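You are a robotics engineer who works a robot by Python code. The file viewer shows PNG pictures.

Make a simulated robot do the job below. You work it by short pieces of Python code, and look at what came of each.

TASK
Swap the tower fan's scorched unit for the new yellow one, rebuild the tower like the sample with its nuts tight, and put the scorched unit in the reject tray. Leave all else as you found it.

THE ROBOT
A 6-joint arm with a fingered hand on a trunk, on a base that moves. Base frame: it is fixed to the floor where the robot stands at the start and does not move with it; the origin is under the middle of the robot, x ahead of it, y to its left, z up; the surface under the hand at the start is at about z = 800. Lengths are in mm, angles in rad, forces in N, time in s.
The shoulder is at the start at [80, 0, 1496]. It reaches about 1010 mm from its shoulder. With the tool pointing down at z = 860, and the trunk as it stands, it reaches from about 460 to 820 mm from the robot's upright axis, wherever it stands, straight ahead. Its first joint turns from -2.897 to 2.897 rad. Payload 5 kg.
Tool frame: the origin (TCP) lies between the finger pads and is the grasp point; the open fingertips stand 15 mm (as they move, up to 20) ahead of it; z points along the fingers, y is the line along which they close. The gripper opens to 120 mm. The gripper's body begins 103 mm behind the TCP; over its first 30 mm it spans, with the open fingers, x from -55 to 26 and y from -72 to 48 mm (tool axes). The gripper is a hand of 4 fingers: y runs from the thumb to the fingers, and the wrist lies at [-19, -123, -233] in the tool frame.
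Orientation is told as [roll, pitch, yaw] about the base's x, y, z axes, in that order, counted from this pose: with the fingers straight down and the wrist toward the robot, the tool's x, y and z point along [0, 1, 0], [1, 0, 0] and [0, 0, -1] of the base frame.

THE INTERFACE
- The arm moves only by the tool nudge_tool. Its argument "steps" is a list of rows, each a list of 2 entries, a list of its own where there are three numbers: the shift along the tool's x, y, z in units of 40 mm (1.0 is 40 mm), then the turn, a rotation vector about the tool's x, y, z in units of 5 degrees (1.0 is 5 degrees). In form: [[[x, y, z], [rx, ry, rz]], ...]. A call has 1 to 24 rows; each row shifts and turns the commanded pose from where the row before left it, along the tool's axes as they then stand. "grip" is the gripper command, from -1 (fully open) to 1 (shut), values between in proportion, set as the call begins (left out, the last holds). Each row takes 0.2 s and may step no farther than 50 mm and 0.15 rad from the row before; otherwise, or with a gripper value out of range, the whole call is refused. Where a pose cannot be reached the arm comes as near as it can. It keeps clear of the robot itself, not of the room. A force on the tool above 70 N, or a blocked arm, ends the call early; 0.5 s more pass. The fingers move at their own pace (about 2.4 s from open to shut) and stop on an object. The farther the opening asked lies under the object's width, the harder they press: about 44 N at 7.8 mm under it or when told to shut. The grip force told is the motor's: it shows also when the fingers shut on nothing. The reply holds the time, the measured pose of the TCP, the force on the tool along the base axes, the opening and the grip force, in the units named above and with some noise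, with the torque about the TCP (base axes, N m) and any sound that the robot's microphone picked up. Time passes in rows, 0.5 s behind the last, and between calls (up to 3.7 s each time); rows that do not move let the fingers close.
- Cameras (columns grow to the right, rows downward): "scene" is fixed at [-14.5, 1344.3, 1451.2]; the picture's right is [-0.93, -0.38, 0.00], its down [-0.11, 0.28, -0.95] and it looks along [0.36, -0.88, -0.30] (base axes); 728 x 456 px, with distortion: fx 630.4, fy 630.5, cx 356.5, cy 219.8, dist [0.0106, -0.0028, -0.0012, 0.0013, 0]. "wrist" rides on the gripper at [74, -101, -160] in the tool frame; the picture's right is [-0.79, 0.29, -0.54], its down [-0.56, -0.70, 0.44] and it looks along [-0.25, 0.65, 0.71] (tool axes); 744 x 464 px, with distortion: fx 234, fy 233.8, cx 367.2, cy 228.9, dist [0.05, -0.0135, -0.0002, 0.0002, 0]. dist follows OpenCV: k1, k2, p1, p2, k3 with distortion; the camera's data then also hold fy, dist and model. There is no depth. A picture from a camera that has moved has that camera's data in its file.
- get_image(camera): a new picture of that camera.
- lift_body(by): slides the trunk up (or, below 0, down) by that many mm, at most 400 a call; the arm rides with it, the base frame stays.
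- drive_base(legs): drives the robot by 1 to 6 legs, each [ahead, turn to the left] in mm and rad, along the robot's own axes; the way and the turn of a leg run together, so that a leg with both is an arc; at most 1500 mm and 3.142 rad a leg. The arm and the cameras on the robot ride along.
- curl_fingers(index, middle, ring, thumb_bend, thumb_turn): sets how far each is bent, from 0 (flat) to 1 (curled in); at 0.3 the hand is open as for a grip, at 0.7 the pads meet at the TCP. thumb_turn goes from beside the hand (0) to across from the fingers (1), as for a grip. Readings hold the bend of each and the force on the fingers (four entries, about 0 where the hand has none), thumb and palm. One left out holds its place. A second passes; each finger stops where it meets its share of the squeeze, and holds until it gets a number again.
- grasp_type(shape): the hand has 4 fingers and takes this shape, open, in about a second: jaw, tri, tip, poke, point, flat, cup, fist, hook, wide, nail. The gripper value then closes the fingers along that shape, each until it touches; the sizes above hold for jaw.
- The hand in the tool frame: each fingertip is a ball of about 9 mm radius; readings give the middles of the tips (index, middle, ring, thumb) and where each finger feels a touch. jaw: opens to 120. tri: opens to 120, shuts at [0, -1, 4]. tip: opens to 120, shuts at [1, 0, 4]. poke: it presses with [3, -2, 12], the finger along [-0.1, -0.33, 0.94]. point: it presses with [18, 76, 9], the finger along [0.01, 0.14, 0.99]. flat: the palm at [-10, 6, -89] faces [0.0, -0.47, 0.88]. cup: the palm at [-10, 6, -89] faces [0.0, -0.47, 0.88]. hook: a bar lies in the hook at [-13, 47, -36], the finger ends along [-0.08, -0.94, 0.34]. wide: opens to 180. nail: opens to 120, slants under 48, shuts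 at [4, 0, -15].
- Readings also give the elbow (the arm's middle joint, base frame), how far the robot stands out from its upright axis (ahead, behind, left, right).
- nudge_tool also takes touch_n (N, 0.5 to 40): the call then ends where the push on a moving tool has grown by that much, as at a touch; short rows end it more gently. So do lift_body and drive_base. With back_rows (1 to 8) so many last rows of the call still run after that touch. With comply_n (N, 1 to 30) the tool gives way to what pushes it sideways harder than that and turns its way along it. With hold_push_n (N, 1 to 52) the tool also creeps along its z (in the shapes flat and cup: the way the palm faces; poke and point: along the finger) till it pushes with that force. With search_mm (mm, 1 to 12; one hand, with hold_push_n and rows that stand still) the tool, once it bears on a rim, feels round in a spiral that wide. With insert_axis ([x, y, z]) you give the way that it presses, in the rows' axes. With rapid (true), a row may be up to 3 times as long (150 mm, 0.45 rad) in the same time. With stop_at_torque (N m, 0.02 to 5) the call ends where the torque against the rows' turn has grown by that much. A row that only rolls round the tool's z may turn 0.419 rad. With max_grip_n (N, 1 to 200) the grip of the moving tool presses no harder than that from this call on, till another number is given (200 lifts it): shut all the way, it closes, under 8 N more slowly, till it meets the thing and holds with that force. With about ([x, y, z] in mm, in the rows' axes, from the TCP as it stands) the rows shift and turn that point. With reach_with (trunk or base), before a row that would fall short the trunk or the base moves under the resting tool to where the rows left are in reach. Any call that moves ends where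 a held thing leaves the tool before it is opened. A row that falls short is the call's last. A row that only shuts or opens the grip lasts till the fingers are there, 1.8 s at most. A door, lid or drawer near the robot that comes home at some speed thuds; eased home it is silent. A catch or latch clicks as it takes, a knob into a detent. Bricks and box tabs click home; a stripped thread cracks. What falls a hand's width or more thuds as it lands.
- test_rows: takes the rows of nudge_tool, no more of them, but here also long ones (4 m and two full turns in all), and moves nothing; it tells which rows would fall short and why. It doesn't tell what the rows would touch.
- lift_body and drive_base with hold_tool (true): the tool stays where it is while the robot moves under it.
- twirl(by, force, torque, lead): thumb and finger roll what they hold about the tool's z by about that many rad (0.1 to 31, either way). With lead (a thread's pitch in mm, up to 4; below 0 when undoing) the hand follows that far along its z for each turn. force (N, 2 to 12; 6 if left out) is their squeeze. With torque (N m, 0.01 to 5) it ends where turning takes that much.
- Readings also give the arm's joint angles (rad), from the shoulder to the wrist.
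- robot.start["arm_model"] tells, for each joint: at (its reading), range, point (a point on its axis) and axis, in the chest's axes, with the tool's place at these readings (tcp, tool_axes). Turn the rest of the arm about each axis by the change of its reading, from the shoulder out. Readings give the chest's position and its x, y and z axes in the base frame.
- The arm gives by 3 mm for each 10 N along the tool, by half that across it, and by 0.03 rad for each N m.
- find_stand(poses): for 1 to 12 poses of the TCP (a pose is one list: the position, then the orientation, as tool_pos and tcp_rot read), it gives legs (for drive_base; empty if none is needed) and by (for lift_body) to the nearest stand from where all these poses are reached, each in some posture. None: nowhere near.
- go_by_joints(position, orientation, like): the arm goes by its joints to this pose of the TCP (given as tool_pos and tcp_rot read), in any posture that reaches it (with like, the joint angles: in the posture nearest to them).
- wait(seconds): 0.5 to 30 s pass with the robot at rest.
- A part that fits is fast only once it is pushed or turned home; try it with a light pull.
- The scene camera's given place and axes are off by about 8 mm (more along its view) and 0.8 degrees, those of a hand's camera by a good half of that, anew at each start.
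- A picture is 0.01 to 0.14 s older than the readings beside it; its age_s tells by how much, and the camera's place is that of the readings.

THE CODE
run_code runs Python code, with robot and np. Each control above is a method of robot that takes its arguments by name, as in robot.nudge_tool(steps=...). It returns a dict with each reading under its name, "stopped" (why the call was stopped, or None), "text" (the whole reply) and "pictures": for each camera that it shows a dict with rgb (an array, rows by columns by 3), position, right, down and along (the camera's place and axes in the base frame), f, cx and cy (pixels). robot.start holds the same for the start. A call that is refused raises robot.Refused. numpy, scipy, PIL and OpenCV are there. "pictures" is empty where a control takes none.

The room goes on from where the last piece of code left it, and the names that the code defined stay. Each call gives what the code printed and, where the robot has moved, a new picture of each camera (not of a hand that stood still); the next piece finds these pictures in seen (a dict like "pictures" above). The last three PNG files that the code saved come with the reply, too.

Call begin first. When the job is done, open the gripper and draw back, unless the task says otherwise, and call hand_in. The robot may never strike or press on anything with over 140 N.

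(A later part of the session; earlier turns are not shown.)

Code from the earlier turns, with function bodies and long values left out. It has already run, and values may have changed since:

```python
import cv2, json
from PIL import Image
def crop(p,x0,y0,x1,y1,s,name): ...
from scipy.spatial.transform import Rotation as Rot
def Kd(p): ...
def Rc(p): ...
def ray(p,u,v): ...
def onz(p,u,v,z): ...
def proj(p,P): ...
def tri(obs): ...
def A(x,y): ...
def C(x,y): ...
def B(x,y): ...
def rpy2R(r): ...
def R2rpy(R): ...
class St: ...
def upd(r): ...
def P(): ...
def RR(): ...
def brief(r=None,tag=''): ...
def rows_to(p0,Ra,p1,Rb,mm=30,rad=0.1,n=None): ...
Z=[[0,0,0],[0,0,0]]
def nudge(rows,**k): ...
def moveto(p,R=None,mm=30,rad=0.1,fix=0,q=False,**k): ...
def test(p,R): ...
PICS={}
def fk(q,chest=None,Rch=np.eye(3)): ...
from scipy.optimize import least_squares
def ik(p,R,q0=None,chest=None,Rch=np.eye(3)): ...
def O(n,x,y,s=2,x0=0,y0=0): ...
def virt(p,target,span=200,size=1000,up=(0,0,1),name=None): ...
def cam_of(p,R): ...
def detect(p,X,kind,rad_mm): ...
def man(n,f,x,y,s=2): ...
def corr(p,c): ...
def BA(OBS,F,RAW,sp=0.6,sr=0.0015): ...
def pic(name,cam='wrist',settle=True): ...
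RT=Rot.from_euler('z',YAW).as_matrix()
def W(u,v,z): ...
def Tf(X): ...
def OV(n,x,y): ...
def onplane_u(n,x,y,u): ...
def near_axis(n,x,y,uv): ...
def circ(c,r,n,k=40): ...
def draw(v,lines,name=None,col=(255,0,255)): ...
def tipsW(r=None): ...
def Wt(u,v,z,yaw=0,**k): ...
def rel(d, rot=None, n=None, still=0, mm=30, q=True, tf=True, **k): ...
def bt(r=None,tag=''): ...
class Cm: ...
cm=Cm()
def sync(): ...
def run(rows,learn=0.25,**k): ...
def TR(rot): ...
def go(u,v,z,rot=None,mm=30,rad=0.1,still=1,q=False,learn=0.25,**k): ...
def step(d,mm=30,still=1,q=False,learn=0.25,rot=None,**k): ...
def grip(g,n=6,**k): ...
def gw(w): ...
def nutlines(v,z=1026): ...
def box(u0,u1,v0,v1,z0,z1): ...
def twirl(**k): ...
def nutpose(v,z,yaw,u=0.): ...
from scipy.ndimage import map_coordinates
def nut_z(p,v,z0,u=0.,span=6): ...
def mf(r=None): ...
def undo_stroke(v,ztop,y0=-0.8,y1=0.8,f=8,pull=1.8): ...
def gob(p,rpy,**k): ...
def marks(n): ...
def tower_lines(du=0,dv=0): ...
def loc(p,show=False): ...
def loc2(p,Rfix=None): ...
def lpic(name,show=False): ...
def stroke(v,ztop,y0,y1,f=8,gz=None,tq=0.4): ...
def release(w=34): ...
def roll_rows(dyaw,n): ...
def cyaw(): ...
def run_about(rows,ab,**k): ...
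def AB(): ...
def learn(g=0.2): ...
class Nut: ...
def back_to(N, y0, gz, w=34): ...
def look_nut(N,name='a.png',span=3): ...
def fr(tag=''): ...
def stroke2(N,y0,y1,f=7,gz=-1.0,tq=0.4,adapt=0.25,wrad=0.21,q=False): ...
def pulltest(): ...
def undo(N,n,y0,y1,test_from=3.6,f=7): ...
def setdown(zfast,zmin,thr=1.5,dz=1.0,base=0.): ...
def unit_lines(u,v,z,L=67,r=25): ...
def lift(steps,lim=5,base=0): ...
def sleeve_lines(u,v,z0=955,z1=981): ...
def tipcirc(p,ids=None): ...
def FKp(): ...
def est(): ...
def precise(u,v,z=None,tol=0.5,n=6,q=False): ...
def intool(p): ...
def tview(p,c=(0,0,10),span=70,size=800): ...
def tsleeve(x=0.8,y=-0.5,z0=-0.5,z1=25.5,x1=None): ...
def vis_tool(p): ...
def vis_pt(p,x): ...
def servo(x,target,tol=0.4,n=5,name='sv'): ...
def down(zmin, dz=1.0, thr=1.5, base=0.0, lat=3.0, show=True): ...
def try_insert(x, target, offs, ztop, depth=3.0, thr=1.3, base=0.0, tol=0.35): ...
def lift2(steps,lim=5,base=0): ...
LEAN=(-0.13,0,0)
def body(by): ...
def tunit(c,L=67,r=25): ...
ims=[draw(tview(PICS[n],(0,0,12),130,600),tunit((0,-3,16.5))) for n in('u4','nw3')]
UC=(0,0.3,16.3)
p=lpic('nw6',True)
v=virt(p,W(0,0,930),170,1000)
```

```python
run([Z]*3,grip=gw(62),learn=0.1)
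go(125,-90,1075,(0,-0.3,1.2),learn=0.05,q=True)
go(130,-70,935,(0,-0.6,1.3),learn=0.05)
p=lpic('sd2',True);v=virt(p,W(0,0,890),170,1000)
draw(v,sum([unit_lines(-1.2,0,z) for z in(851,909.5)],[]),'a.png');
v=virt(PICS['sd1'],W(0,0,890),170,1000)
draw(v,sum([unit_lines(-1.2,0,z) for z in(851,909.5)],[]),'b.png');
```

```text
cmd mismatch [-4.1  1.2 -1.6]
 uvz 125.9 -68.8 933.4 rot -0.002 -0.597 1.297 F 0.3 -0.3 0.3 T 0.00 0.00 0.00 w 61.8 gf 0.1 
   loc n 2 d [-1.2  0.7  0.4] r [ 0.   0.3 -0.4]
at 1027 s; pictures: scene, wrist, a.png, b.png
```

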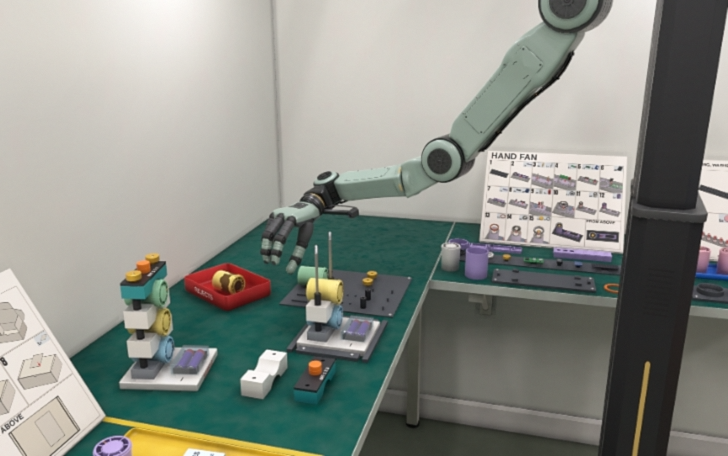

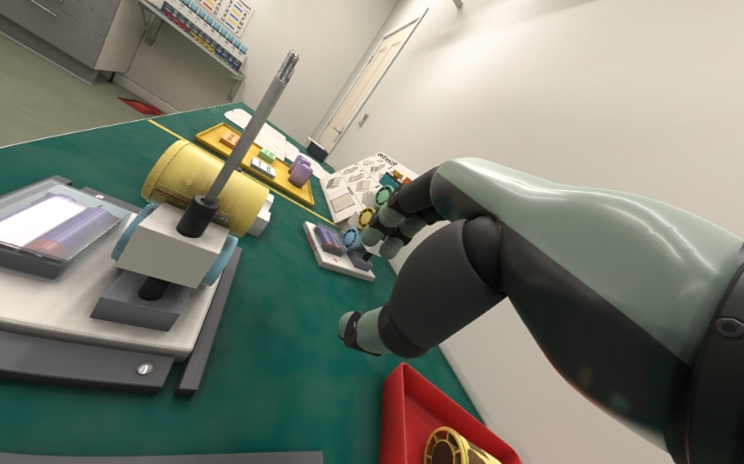

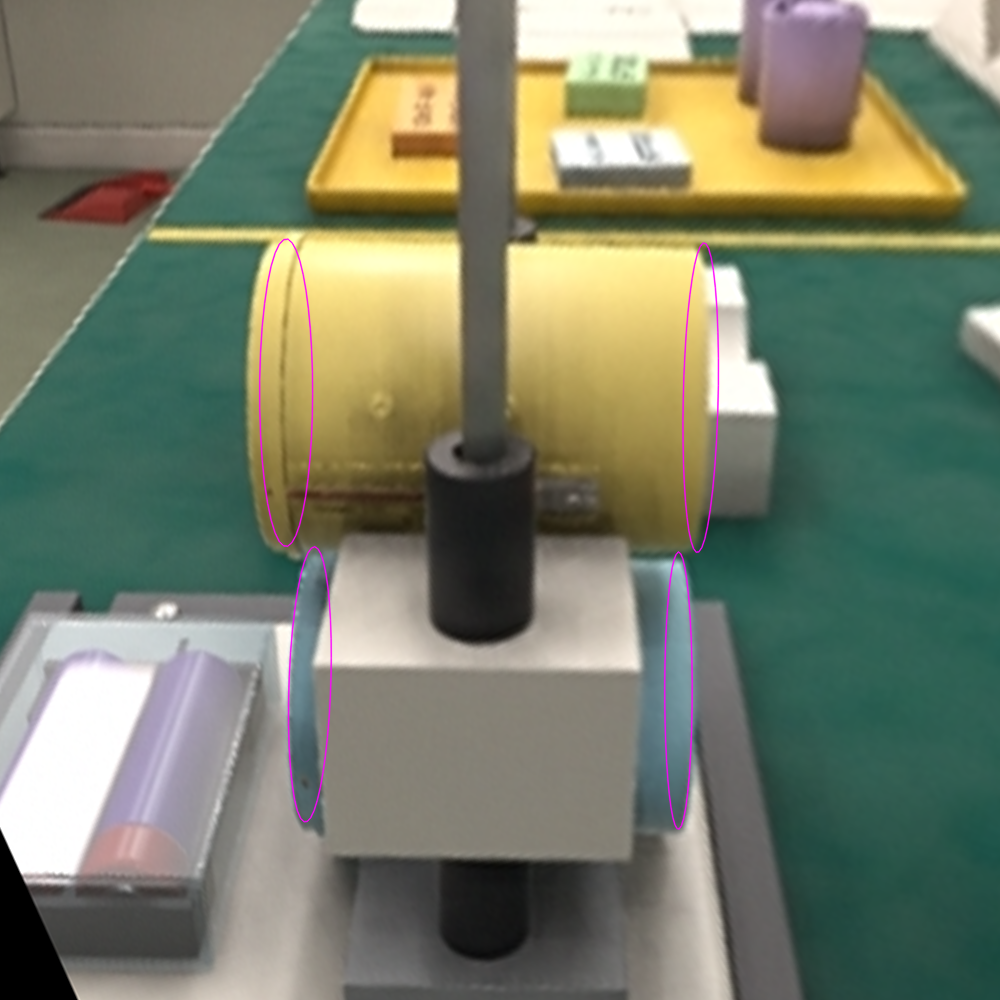

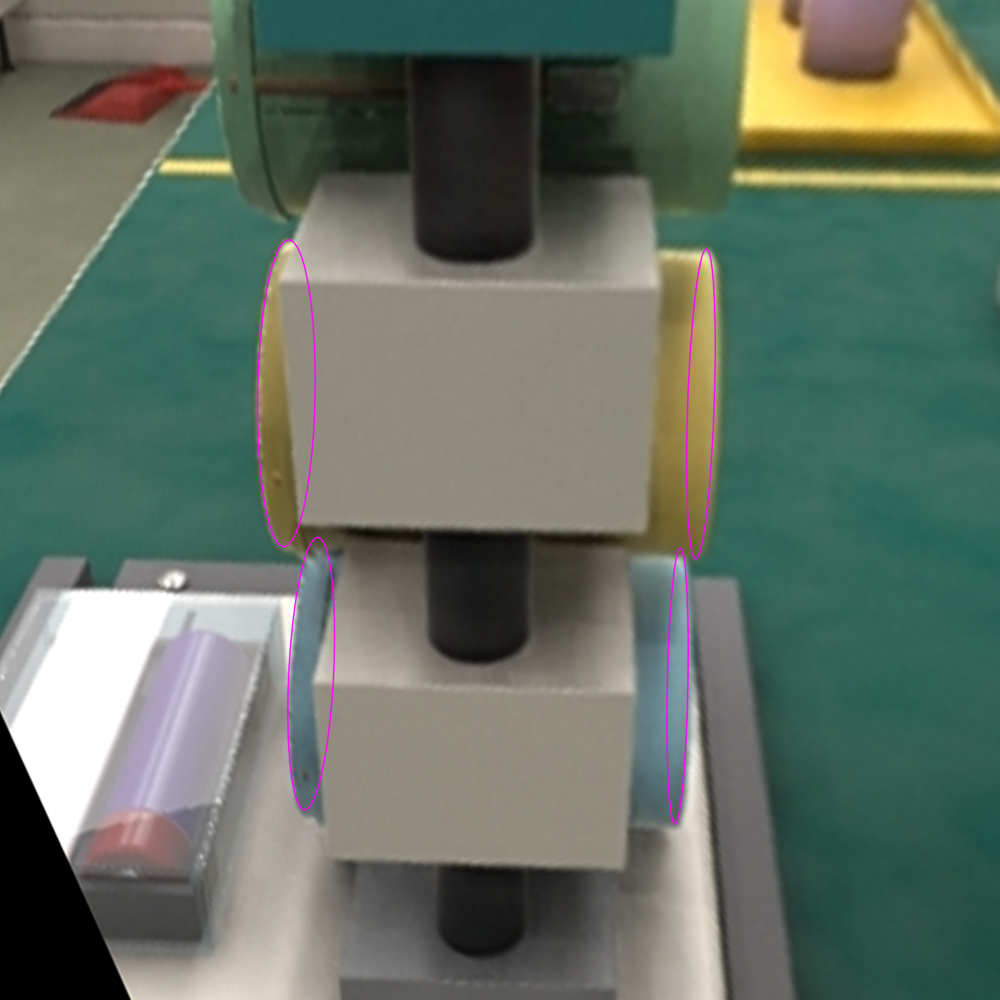

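```python
go(125,-90,1075,(0,-0.3,1.2),learn=0.05,q=True)
go(0,2.3,1075,LEAN,learn=0.1,grip=gw(90))
go(0,2.3,1040,LEAN,mm=10,learn=0.25)
go(0,2.3,950,LEAN,mm=6,touch_n=3,learn=0.2)
go(0,2.3,926,LEAN,mm=3,touch_n=2.5,learn=0.2)
precise(-0.5,2.3,925.5,tol=0.7)
r=run([Z]*7,grip=1,max_grip_n=6,learn=0);fr()
def unit_u(p,z=909.5,u0=-1.2,v=0.,kind='y'):
    # fit the place along u from the top of the back edge (unit against the mat)
    im=p['rgb'].astype(float);Y=im[...,0];best=[]
    th=np.linspace(0.2,1.1,25)
    for u in np.arange(u0-6,u0+6,0.1):
        def S_(du):
            uv=proj(p,[W(u+33.5+du,v+25*np.sin(t),z+25*np.cos(t)) for t in th]);return map_coordinates(Y,[uv[:,1],uv[:,0]],order=1)
        best.append((np.mean(S_(-1)-S_(1)),u))
    return round(max(best)[1],1)
print('old',unit_u(PICS['u1']),unit_u(PICS['u2']),'new before',unit_u(PICS['nw5']))
p=lpic('nw7',True);print(unit_u(p));v=virt(p,W(0,10,920),150,900);draw(v,tipcirc(p)+unit_lines(-1.2,0,909.5),'a.png');
```

```text
uvz 1.7 2.0 1075.6 rot -0.129 -0.005 -0.001 F 0.2 -0.5 0.0 T -0.02 0.00 0.00 w 89.8 gf 0.1 
 uvz 0.6 1.5 1040.1 rot -0.129 -0.005 -0.000 F 0.6 0.4 0.4 T -0.02 -0.04 -0.02 w 89.8 gf 0.1 
 uvz 0.8 2.4 949.2 rot -0.129 -0.005 -0.000 F 0.3 -0.6 -0.2 T 0.02 -0.01 -0.02 w 89.8 gf 0.2 
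 uvz -1.6 2.3 924.1 rot -0.129 -0.005 -0.000 F 1.0 0.3 0.8 T -0.01 0.00 0.02 w 89.8 gf 0.1 
precise 1 [ -0.5   2.  925.2] cmd [  0.3   2.1 926.5]
 w 63.0 gf 6.2 ff [3.1, 2.7, 0.1, 0.0, 5.5, 0.1] tips [11.8, 39.8, 5.2] [0.0, -42.5, 2.3] touch [[12.6, 32.7, 4.5], [-10.9, 33.4, 4.5], None, [0.2, -34.7, 3.0]] F [-0.1  0.   0.1] T [0.01, 0.0, 0.0] t 1042.6
old -1.0 -1.3 new before -3.0
   loc n 5 d [ 0.4 -0.7 -0.5] r [-0.  -0.2 -0. ]
-3.7
at 1043 s; pictures: scene, wrist, a.png
```

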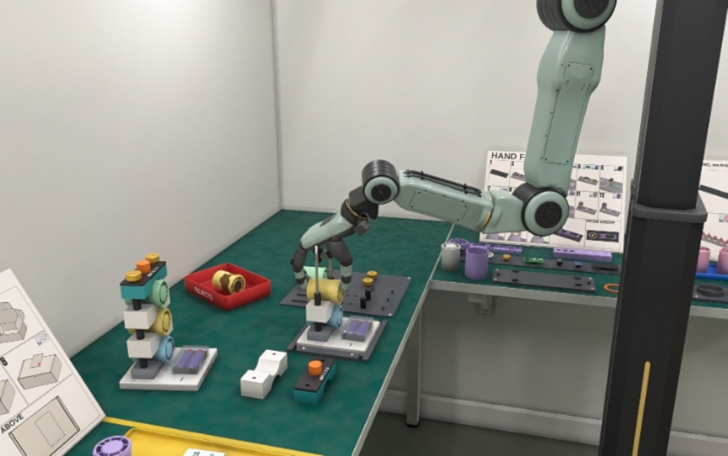

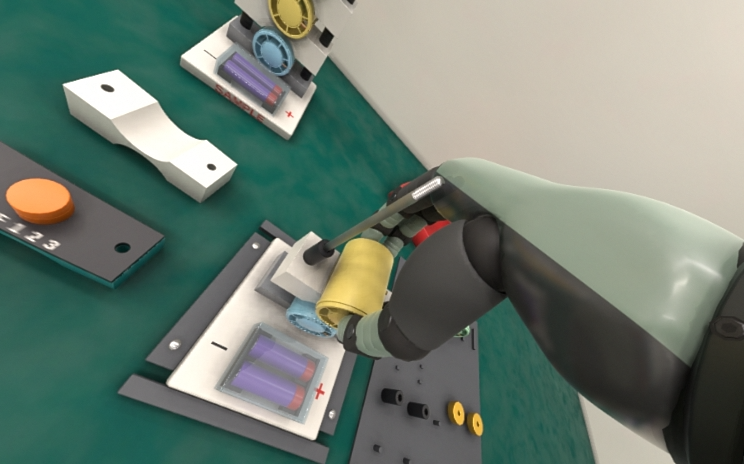

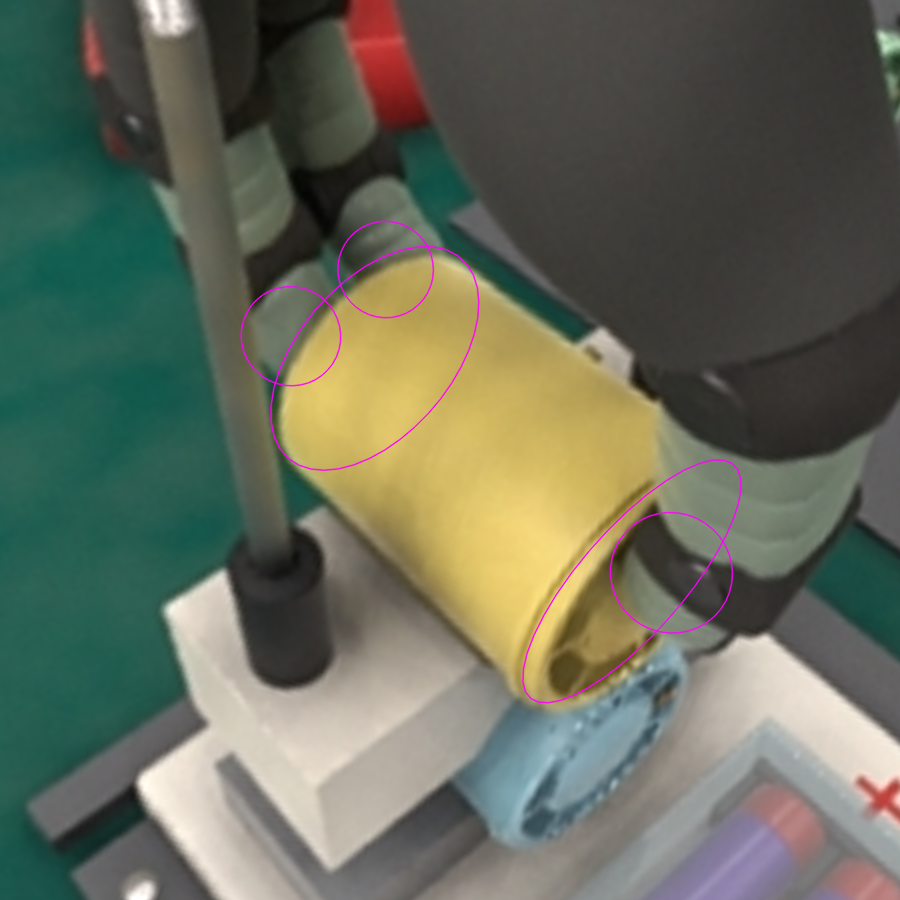

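```python
X0=vis_pt(PICS['nw7'],(0,0,0));print(X0)
step([0,0,2],learn=0,q=True)
p=servo((0,0,0),(X0[0]+2.6,X0[1]),tol=0.5)
down(Tf(cm.p)[2]-5,dz=0.8,thr=0.9,base=-0.3)
p=lpic('nw8');print(vis_pt(p,(0,0,0)),unit_u(p))
run([Z]*6,grip=gw(90),learn=0);fr()
p=lpic('nw9',True);print(unit_u(p));v=virt(p,W(0,10,920),150,900);draw(v,tipcirc(p)+unit_lines(-1.2,0,909.5),'a.png');
```

```text
[ -0.1   1.5 925.4]
  servo [  0.2   0.7 927.1] err [2.3 0.8] est [  0.5   1.  927.1]
  servo [  1.9   1.3 927.4] err [0.7 0.2] est [  1.7   1.4 927.3]
  servo [  2.7   1.5 928.5] err [-0.2 -0. ] est [  2.8   2.3 928.5]
   cmd z 927.7 est [  3.5   2.3 927.4] F [-0.3  0.4 -0.6] T [ 1. -0. -2.] w 63.1
   cmd z 926.9 est [  2.8   2.  926.7] F [ 0.1  0.1 -0.4] T [ 0.  1. -1.] w 63.1
   cmd z 926.1 est [  3.2   1.1 925.2] F [ 0.   0.3 -0.6] T [ 0.  3. -2.] w 63.1
   cmd z 925.3 est [  3.2   1.1 925.2] F [-0.6  0.3 -0.6] T [-2.  1. -1.] w 63.1
   cmd z 924.5 est [  3.1   1.2 924.6] F [-0.1  0.   1.2] T [-0. -2.  0.] w 63.1
   contact 
[  3.    1.5 925. ] -0.8
 w 91.0 gf 0.1 ff [0.0, 0.1, 0.0, 0.0, 0.1, 0.0] tips [12.0, 53.3, 4.6] [-0.6, -55.4, 3.9] touch None F [ 0.  -0.   0.5] T [0.0, 0.01, 0.01] t 1052.7
   loc n 5 d [ 0.5 -0.8  1.1] r [-0.2 -0.3  0.7]
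-0.4
at 1053 s; pictures: scene, wrist, a.png
```

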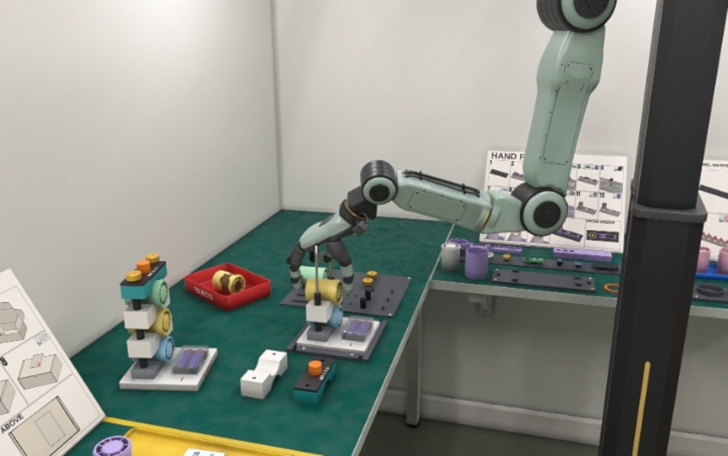

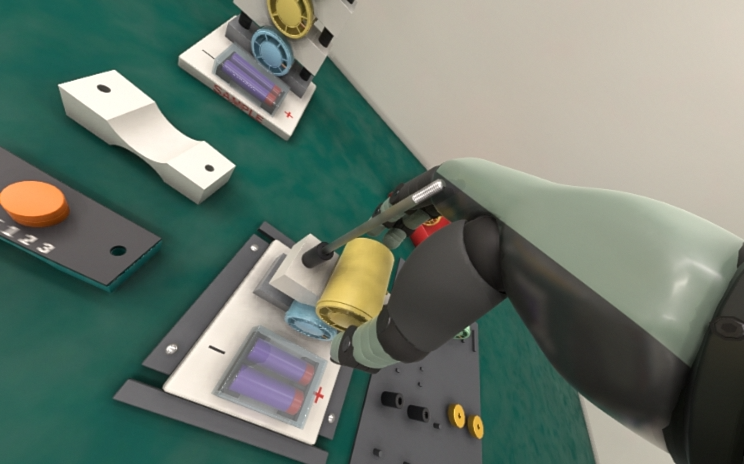

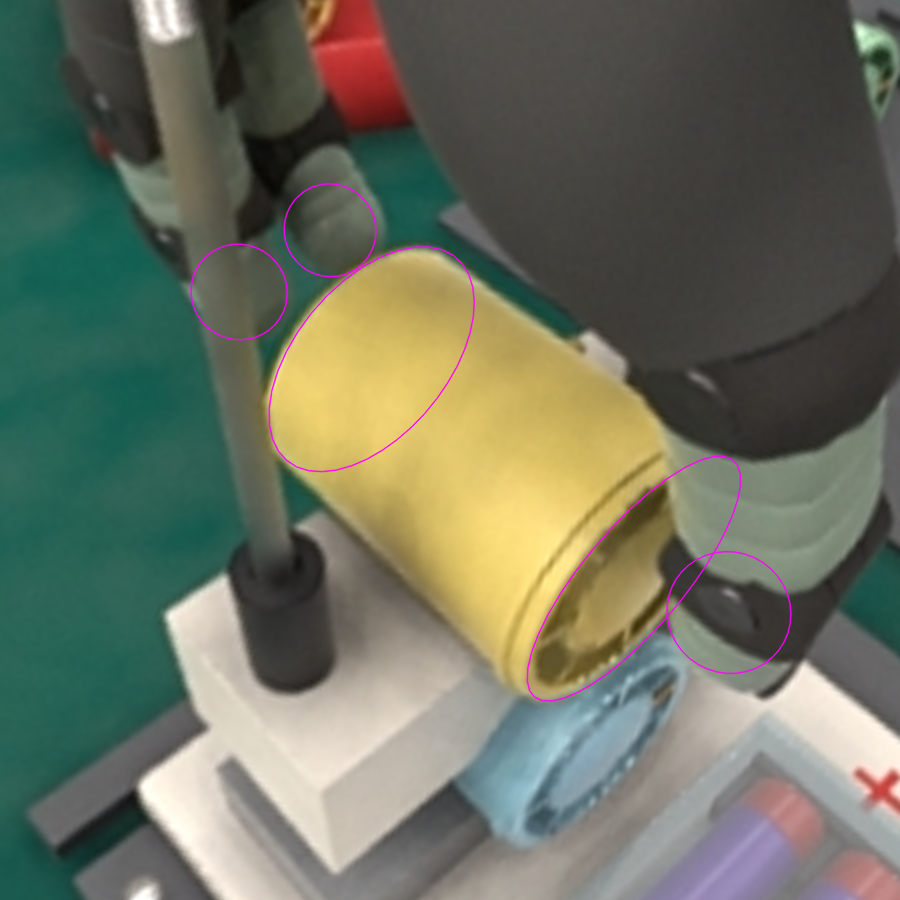

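```python
go(1,2.3,960,LEAN,mm=5,learn=0.1,touch_n=4,q=True)
go(1,2.3,1078,LEAN,mm=12,learn=0.1,q=True)
go(56,175,1078,(0,0,0),learn=0.05,q=True,grip=gw(64))
go(56,175,870,(0,0,0),mm=20,learn=0.1)
go(56,175,826,(0,0,0),mm=5,touch_n=3,learn=0.2)
precise(56.5,175.1,825.0,tol=0.5)
r=run([Z]*6,grip=1,max_grip_n=7,learn=0);r=run([Z]*4,grip=1,max_grip_n=16,learn=0);fr()
ok=lift([5,20],lim=4)
go(56,175,1075,(0,0,0),mm=20,learn=0.1,q=True)
go(1.5,-32,1075,(0,0,0),mm=20,learn=0.1)
go(1.5,-32,1063,(0,0,0),mm=4,learn=0.25);fr()
p=lpic('sq1',True)
# edge fit of a bar in the tool frame; bar axes: a along its length (tool x), b across (tool y), c downward from its top face
def barR(x): return Rot.from_rotvec(x[3:]).as_matrix()
def barpts(x,Q): return np.array(x[:3])+np.atleast_2d(Q)@barR(x).T
def seg(a,b,n=12): return np.linspace(np.array(a,float),np.array(b,float),n)
def ring(a,r,n=16):
    t=np.linspace(0,2*np.pi,n,endpoint=False);return np.c_[a+r*np.cos(t),r*np.sin(t),0*t]
HL,HW=57.5,21.3
SPE=[seg((HL,-18,0),(HL,18,0)),seg((54,HW,0),(26,HW,0)),seg((54,-HW,0),(26,-HW,0)),seg((HL,-HW,4),(HL,-HW,30),8),seg((54,-HW,34),(26,-HW,34)),seg((-25,HW,0),(-42,HW,0),6),ring(46,4.1),ring(-46,4.1)]
def edgefit(p,E,x0,rng_=(3,2,1.2),prior=(5,5,5,.1,.1,.1)):
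    q=intool(p);g=cv2.GaussianBlur(p['rgb'].astype(np.float32),(0,0),0.6);x=np.array(x0,float);x0=x.copy()
    for R_ in rng_:
        Q=[];N=[];Tg=[]
        for e in E:
            uv=proj(q,barpts(x,e));t=np.gradient(uv,axis=0);t/=np.linalg.norm(t,axis=1)[:,None];nn=np.c_[-t[:,1],t[:,0]]
            s=np.arange(-R_,R_+.01,0.1)
            for i in range(len(e)):
                def samp(o):
                    pts=uv[i]+np.outer(s+o,nn[i]);return np.stack([map_coordinates(g[...,c],[pts[:,1],pts[:,0]],order=3,prefilter=False) for c in range(3)],1)
                d=np.linalg.norm(samp(.5)-samp(-.5),axis=1);k=np.argmax(d)
                if d[k]>6 and 0<k<len(s)-1: Q.append(e[i]);N.append(nn[i]);Tg.append(uv[i]+s[k]*nn[i])
        Q,N,Tg=map(np.array,(Q,N,Tg))
        s_=least_squares(lambda x:np.r_[((proj(q,barpts(x,Q))-Tg)*N).sum(1)/0.25,(x-x0)/prior],x,loss='soft_l1',x_scale=[1,1,1,.01,.01,.01]);x=s_.x
    return x,len(Q),np.sqrt(np.mean(s_.fun[:-6]**2))*.25
def showfit(p,E,x,c=(30,0,5),span=160,size=700): return draw(tview(p,c,span,size),[barpts(x,e) for e in E])
np.set_printoptions(precision=2)
XS={}
for n in('sp3','sp4','sp5','sp7','sq1'):
    x,k,e=edgefit(PICS[n],SPE,(32.5,-1.5,-8.7,0,0,0));XS[n]=x
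    print(n,x[:3],x[3:]*1000,k,round(e,2))
    if n!='sp7': print('    holes (bottom) in tower',[vis_pt(PICS[n],barpts(x,(a,0,34))[0]) for a in(46,-46)])
np.set_printoptions(precision=1)
Image.fromarray(np.hstack([showfit(PICS[n],SPE,XS[n]) for n in('sp5','sq1')])).save('a.png')
```

```text
uvz 54.4 174.2 870.0 rot 0.000 0.002 0.002 F -0.7 -0.1 0.0 T 0.01 0.03 0.00 w 64.2 gf 0.0 
 uvz 56.2 174.2 823.3 rot 0.002 0.001 0.002 F 0.2 -0.2 0.1 T -0.00 -0.01 0.02 w 64.2 gf 0.1 
precise 5 [ 56.  176.2 825.3] cmd [ 56.2 176.6 824.6]
 w 37.4 gf 15.9 ff [8.6, 7.0, 0.0, 0.0, 15.7, 0.0] tips [12.0, 25.6, 5.2] [0.2, -32.3, 2.7] touch [[12.0, 19.9, 5.1], [-12.6, 19.6, 4.7], None, [0.2, -23.9, 3.2]] F [-0.2 -0.1  0.2] T [0.0, 0.01, -0.05] t 1070.9
z 829.6 [ 55.2 176.7 830.4] F [ 0.1 -0.1 -0.5] T [-3.  3.  2.] w 37.4 
z 849.6 [ 55.9 175.4 849.8] F [-0.4 -0.3 -0.5] T [-1.  0. -2.] w 37.4 
 uvz 1.8 -33.1 1076.0 rot 0.002 0.001 0.003 F -0.0 -0.9 -0.8 T 0.01 0.02 0.01 w 37.5 gf 16.0 
 uvz 3.4 -32.2 1063.7 rot 0.001 0.002 0.003 F -0.9 0.7 0.0 T -0.01 -0.02 -0.04 w 37.5 gf 16.3 
 w 37.5 gf 16.3 ff [9.2, 6.7, 0.0, 0.0, 15.9, 0.0] tips [10.7, 26.3, 5.0] [0.2, -32.3, 2.7] touch [[11.1, 20.3, 4.8], [-10.8, 18.7, 4.2], None, [0.1, -24.5, 2.7]] F [-0.9  0.7  0. ] T [-0.01, -0.02, -0.04] t 1080.8
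   loc n 6 d [ 0.   0.  -0.3] r [-0.1  0.1  1.7]
sp3 [ 32.85  -3.88 -11.35] [ -5.48 -12.46 -22.72] 87 0.34
    holes (bottom) in tower [array([ -3.16,  46.45, 962.55]), array([ -1.1 , -45.52, 963.85])]
sp4 [ 33.1   -4.4  -11.17] [-13.67 -25.22  -7.98] 93 0.39
    holes (bottom) in tower [array([  -2.57,   45.7 , 1022.14]), array([  -1.81,  -46.27, 1024.48])]
sp5 [ 33.03  -4.3  -11.68] [ -6.5  -10.23  -9.38] 91 0.37
    holes (bottom) in tower [array([  -2.77,   46.83, 1035.27]), array([  -1.88,  -45.16, 1036.27])]
sp7 [ 33.3   -4.9  -12.56] [-16.45  11.9   -7.4 ] 90 0.36
sq1 [ 32.89  -4.94 -12.47] [ -6.72 -14.23  -0.53] 91 0.37
    holes (bottom) in tower [array([  -2.8 ,   46.06, 1041.8 ]), array([  -2.52,  -45.93, 1043.08])]
at 1081 s; pictures: scene, wrist, a.png
```

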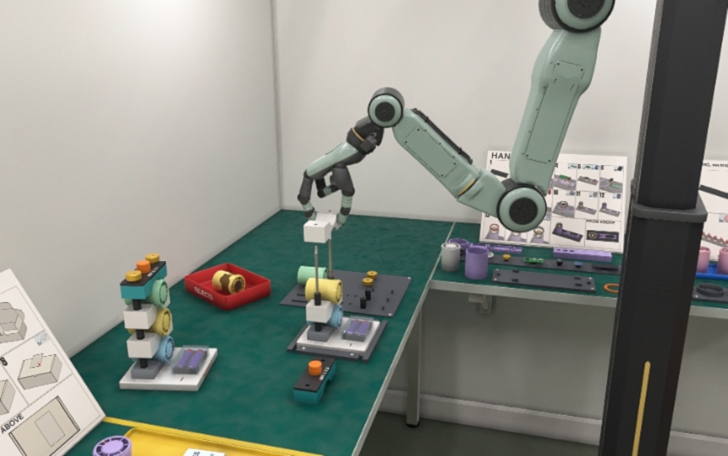

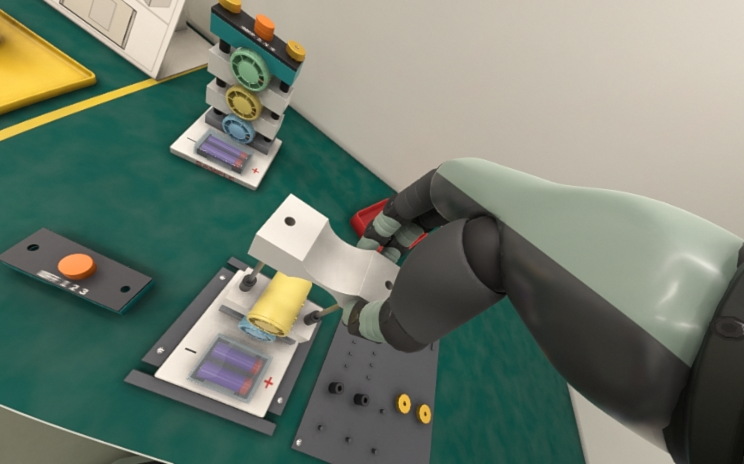

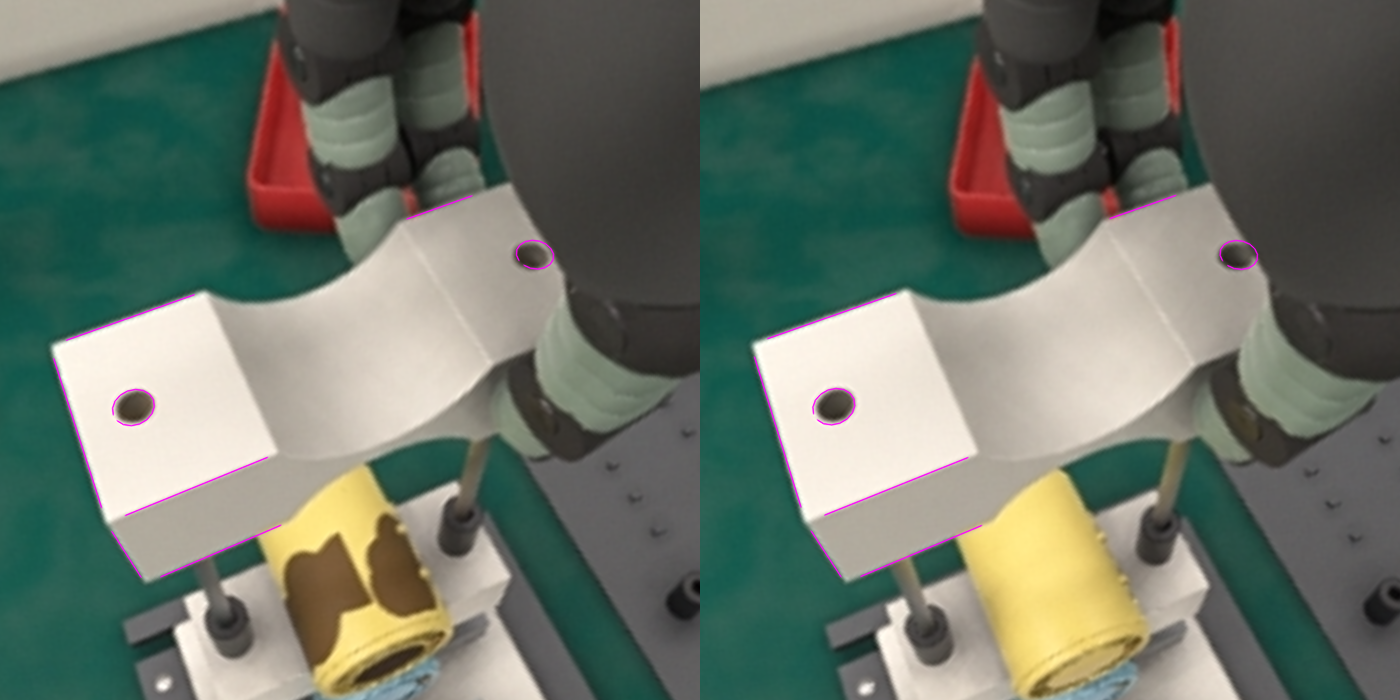

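```python
print([vis_pt(PICS[n],(0,0,0)) for n in('sp2','sp3','sp4','sp5')])
step([0,0,-6],learn=0,q=True,mm=3)
p=servo((0,0,0),(1.7,-32.0),tol=0.45)
def slide(zmin,dz,thr=2.5,base=-0.6,show=True):
    while Tf(cm.p)[2]>zmin+1e-6:
        f=mf();lat=np.where(np.abs(f[:2])>0.8,np.clip(f[:2]*0.3,-0.6,0.6),0)
        r=step([lat[0],lat[1],-min(dz,Tf(cm.p)[2]-zmin)],still=2,learn=0,q=True,mm=2);f=mf()
        if show: print('   cmd',Tf(cm.p),'est',est(),'F',f,'T',np.round(100*RT.T@np.array(r['wrist_torque'])),'w',r['width'])
        if f[2]-base>thr or np.linalg.norm(f[:2])>4.5 or r['stopped']: print('   contact',r['stopped'] or '');return False
    return True
ok=slide(1044,1.2)
p=lpic('sq2',True);x,k,e=edgefit(p,SPE,XS['sq1']);print(x[:3],x[3:]*1000);Image.fromarray(showfit(p,SPE,XS['sq1'],size=900)).save('a.png')
```

```text
[array([  1.4, -33.2, 946.3]), array([  1.5, -31.9, 985.9]), array([   1.7,  -32.5, 1046.1]), array([   1.8,  -31.8, 1058.1])]
  servo [   1.6  -32.3 1057.6] err [0.1 0.3] est [   1.4  -31.4 1058.3]
   cmd [   2.  -32. 1056.] est [   2.4  -31.3 1057.9] F [-0.  -0.  -0.8] T [-3.  0. -1.] w 37.5
   cmd [   2.   -32.  1054.8] est [   1.8  -31.7 1056.5] F [ 0.3  0.5 -0.7] T [-3. -1.  0.] w 37.5
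   cmd [   2.   -32.  1053.6] est [   1.5  -31.6 1055.5] F [ 0.7  0.  -0.9] T [ 0.  2. -3.] w 37.5
   cmd [   2.   -32.  1052.4] est [   1.2  -31.7 1054.3] F [ 0.5  0.  -0.6] T [ 1.  1. -1.] w 37.5
   cmd [   2.   -32.  1051.2] est [   1.1  -30.4 1051.9] F [-0.3  0.1 -0.8] T [-1. -1.  1.] w 37.5
   cmd [   2.  -32. 1050.] est [   1.3  -31.1 1049.9] F [-0.1 -0.4 -0.5] T [ 0.  0. -3.] w 37.5
   cmd [   2.   -32.  1048.8] est [   2.1  -30.2 1050.3] F [0.6 0.3 1.1] T [-0. -4.  0.] w 37.6
   cmd [   2.   -32.  1047.6] est [   1.6  -30.3 1049.4] F [2.4 0.8 1.9] T [-3. -5.  6.] w 37.6
   contact 
   loc n 6 d [ 0.3  0.1 -0. ] r [-0.1  0.   1.4]
[ 33.3  -5.1 -11.7] [-13.6 -45.6  -7.4]
at 1089 s; pictures: scene, wrist, a.png
```

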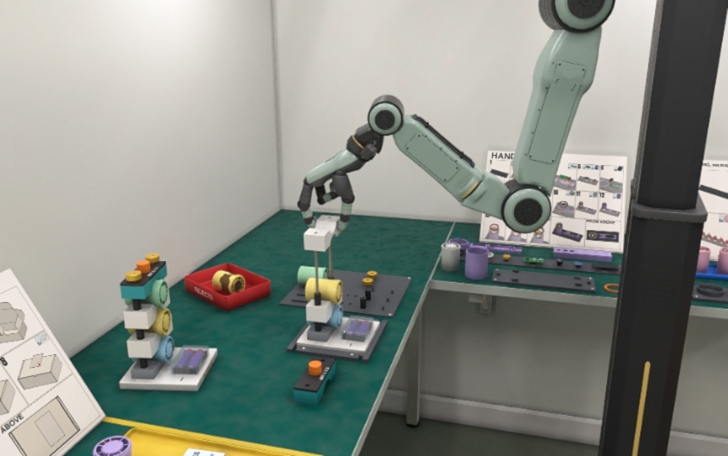

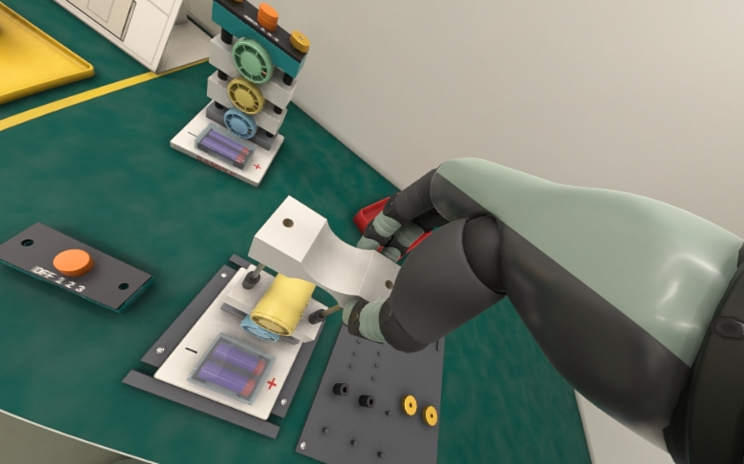

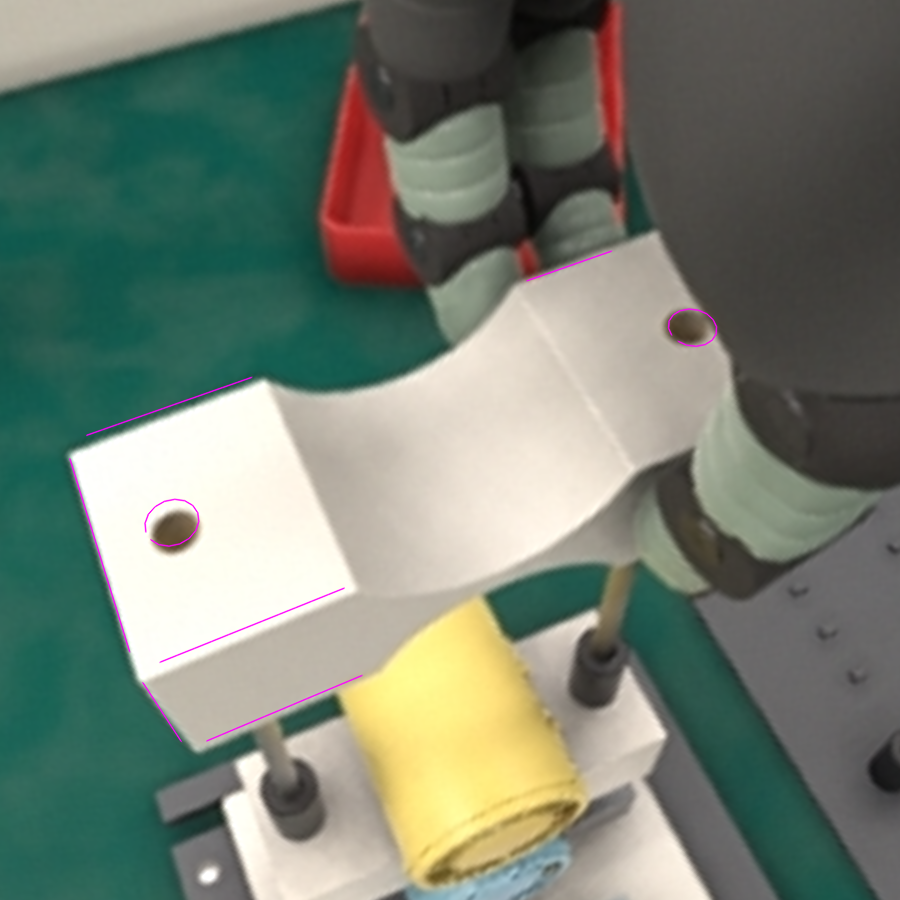

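```python
r=step([1.0,0.1,0],still=3,learn=0);print(mf(),est())
ok=slide(1040,1.0,thr=3.0)
p=lpic('sq3',True);x,k,e=edgefit(p,SPE,XS['sq1']);print(x[:3],x[3:]*1000);Image.fromarray(showfit(p,SPE,XS['sq1'],size=900)).save('a.png')
```

```text
uvz 2.1 -30.4 1048.4 rot 0.002 0.000 0.004 F 1.6 0.0 2.3 T -0.03 -0.04 0.04 w 37.6 gf 16.2 
[ 1.3 -0.   2.3] [   1.7  -30.6 1049.3]
   cmd [   3.4  -31.9 1046.6] est [   2.7  -29.6 1047.3] F [ 0.1  0.1 -0.9] T [-1. -2.  0.] w 37.5
   cmd [   3.4  -31.9 1045.6] est [   3.4  -31.1 1046.1] F [ 0.  -0.1 -0.4] T [-1.  6. -1.] w 37.5
   cmd [   3.4  -31.9 1044.6] est [   2.3  -31.5 1045.3] F [ 0.3 -0.4 -0.5] T [ 2. -3.  4.] w 37.5
   cmd [   3.4  -31.9 1043.6] est [   2.   -31.9 1044.9] F [ 1.6  0.2 -0.2] T [-3. -6.  2.] w 37.5
   cmd [   3.9  -31.9 1042.6] est [   2.2  -31.5 1044.1] F [ 0.7  0.9 -0.4] T [-2. -4.  2.] w 37.5
   cmd [   3.9  -31.7 1041.6] est [   2.3  -31.4 1044.1] F [ 0.   0.2 -0.5] T [-2. -2. -2.] w 37.5
   cmd [   3.9  -31.7 1040.6] est [   2.6  -31.2 1042.4] F [-0.5 -0.2 -0.6] T [-3.  0.  2.] w 37.5
   cmd [   3.9  -31.7 1040. ] est [   2.9  -31.1 1041.8] F [ 0.1 -0.1 -0.4] T [ 1.  1. -2.] w 37.5
   loc n 6 d [-1.3  0.5  0. ] r [-0.1  0.6  1.5]
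[ 32.9  -5.2 -12.4] [-10.2 -21.9  -4.4]
at 1096 s; pictures: scene, wrist, a.png
```

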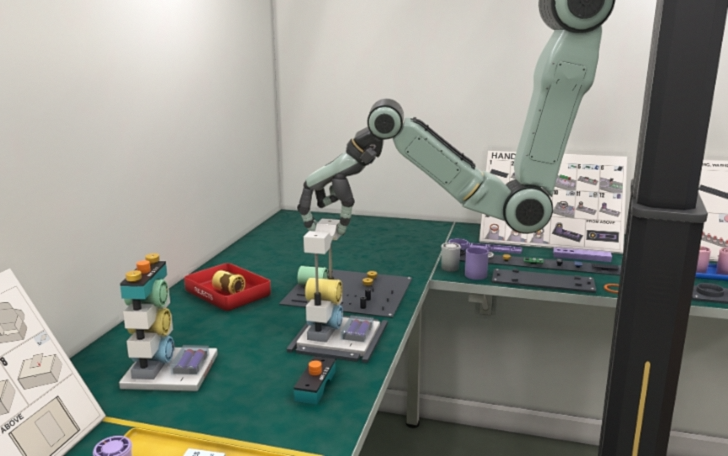

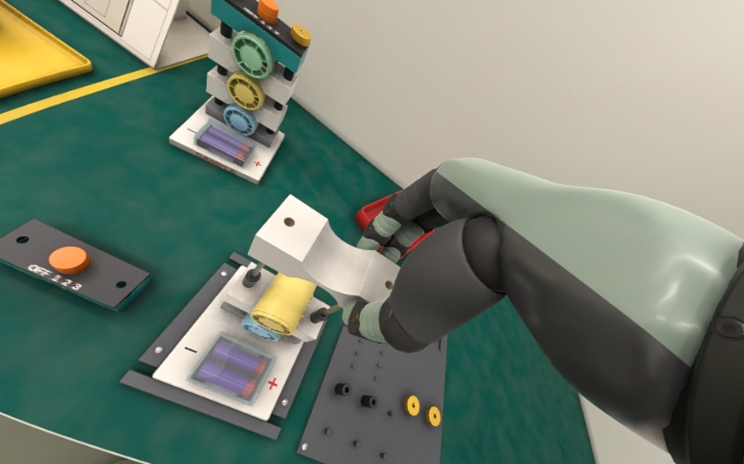

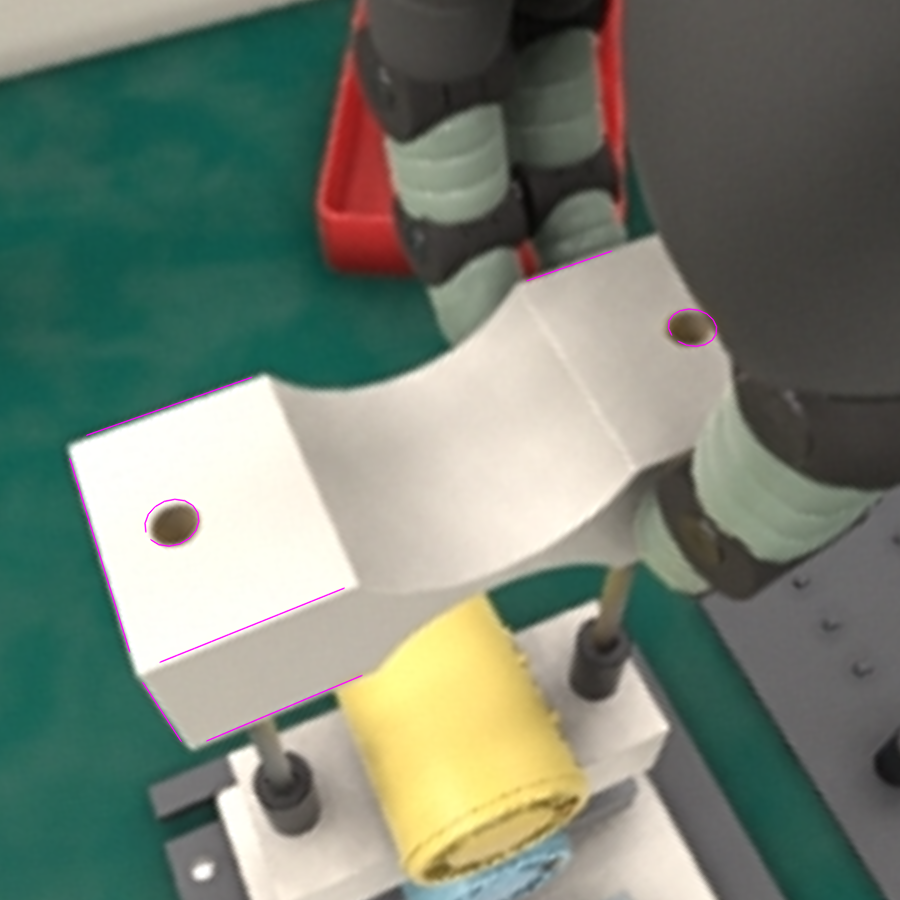

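```python
ok=slide(1020,4,thr=3.0) and slide(952,8,thr=3.0)
if ok: slide(940,1.0,thr=2.2)
p=lpic('sq4',True);print(vis_pt(p,(0,0,0)));v=virt(p,W(0,-10,955),160,1000);draw(v,box(-21.3,21.3,-57.7,57.3,921,955),'a.png');fr()
```

```text
cmd [   3.9  -31.7 1036. ] est [   3.1  -31.7 1037.2] F [-0.   0.4 -0.3] T [-1.  3.  1.] w 37.5
   cmd [   3.9  -31.7 1032. ] est [   2.9  -31.  1034. ] F [0.1 0.1 2. ] T [-3.  1.  2.] w 36.7
   cmd [   3.9  -31.7 1028. ] est [   2.7  -31.4 1028.8] F [ 0.1  0.1 -0.7] T [-0. -1. -1.] w 36.6
   cmd [   3.9  -31.7 1024. ] est [   3.   -31.4 1026.5] F [ 0.1 -0.3 -0.3] T [-4. -2.  2.] w 36.6
   cmd [   3.9  -31.7 1020. ] est [   2.6  -31.5 1022.7] F [ 0.1  0.  -0.6] T [-5.  2. -1.] w 36.2
   cmd [   3.9  -31.7 1012. ] est [   2.4  -30.  1013.4] F [ 0.2 -0.3 -0.7] T [-4.  1.  6.] w 35.1
   cmd [   3.9  -31.7 1004. ] est [   2.9  -30.8 1005.5] F [ 0.5 -0.4 -0.6] T [0. 0. 1.] w 34.7
   cmd [  3.9 -31.7 996. ] est [  2.7 -31.2 997.7] F [-0.2 -0.1 -0.6] T [-4.  0.  0.] w 34.7
   cmd [  3.9 -31.7 988. ] est [  3.1 -31.6 989.8] F [ 0.2 -0.  -0.5] T [-4. -2. -1.] w 34.7
   cmd [  3.9 -31.7 980. ] est [  2.9 -31.6 981.6] F [ 0.2 -0.2 -0.5] T [-2. -2.  0.] w 34.5
   cmd [  3.9 -31.7 972. ] est [  2.7 -31.3 974.2] F [-0.   0.5 -0.5] T [-1. -2.  1.] w 34.6
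   cmd [  3.9 -31.7 964. ] est [  2.4 -30.7 964.6] F [ 0.3  0.  -0. ] T [ 1. -3. -1.] w 34.3
   cmd [  3.9 -31.7 956. ] est [  3.4 -31.4 957.9] F [-0.6  0.  -1.1] T [-1. -1.  4.] w 34.3
   cmd [  3.9 -31.7 952. ] est [  2.3 -31.6 951.9] F [-0.3  0.1 -0.6] T [-2.  0. -2.] w 34.4
   cmd [  3.9 -31.7 951. ] est [  2.3 -31.6 951.9] F [ 0.1  0.1 -0.1] T [ 0.  0. -1.] w 34.4
   cmd [  3.9 -31.7 950. ] est [  2.8 -31.5 951.2] F [-0.3 -0.2 -0.8] T [ 1.  2. -1.] w 34.4
   cmd [  3.9 -31.7 949. ] est [  2.4 -30.7 950.6] F [ 0.4 -0.9 -0.2] T [-0. -2.  2.] w 34.4
   cmd [  3.9 -32.  948. ] est [  3.  -30.8 950.2] F [-0.1 -0.7 -0.2] T [-0. -1.  5.] w 34.4
   cmd [  3.9 -32.  947. ] est [  3.2 -31.1 949.6] F [ 0.1 -0.4 -0.2] T [ 0.  0. -2.] w 35.1
   cmd [  3.9 -32.  946. ] est [  3.1 -31.2 948.3] F [-0.5  0.9 -0.9] T [ 5.  3. -1.] w 35.1
   cmd [  3.9 -31.7 945. ] est [  3.2 -31.5 946.9] F [-0.2 -0.3 -0.4] T [ 5.  2. -1.] w 35.1
   cmd [  3.9 -31.7 944. ] est [  3.1 -31.4 946.1] F [-0.2 -0.1  0.3] T [6. 4. 1.] w 35.1
   cmd [  3.9 -31.7 943. ] est [  3.2 -31.3 945.7] F [-0.1  0.1  2.5] T [6. 0. 3.] w 35.1
   contact 
   loc n 5 d [ 0.1 -0.3  0.4] r [-0.4  0.3  1.2]
[  3.4 -32.1 945.3]
 w 34.7 gf 16.2 ff [8.5, 8.0, 0.1, 0.1, 16.7, 0.1] tips [12.0, 25.6, 4.6] [0.0, -31.6, 3.9] touch [[11.2, 18.8, 5.2], [-11.6, 19.0, 4.2], None, [-0.1, -25.2, 3.8]] F [ 0.3 -0.   2.6] T [0.06, -0.01, 0.01] t 1121.1
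at 1121 s; pictures: scene, wrist, a.png
```

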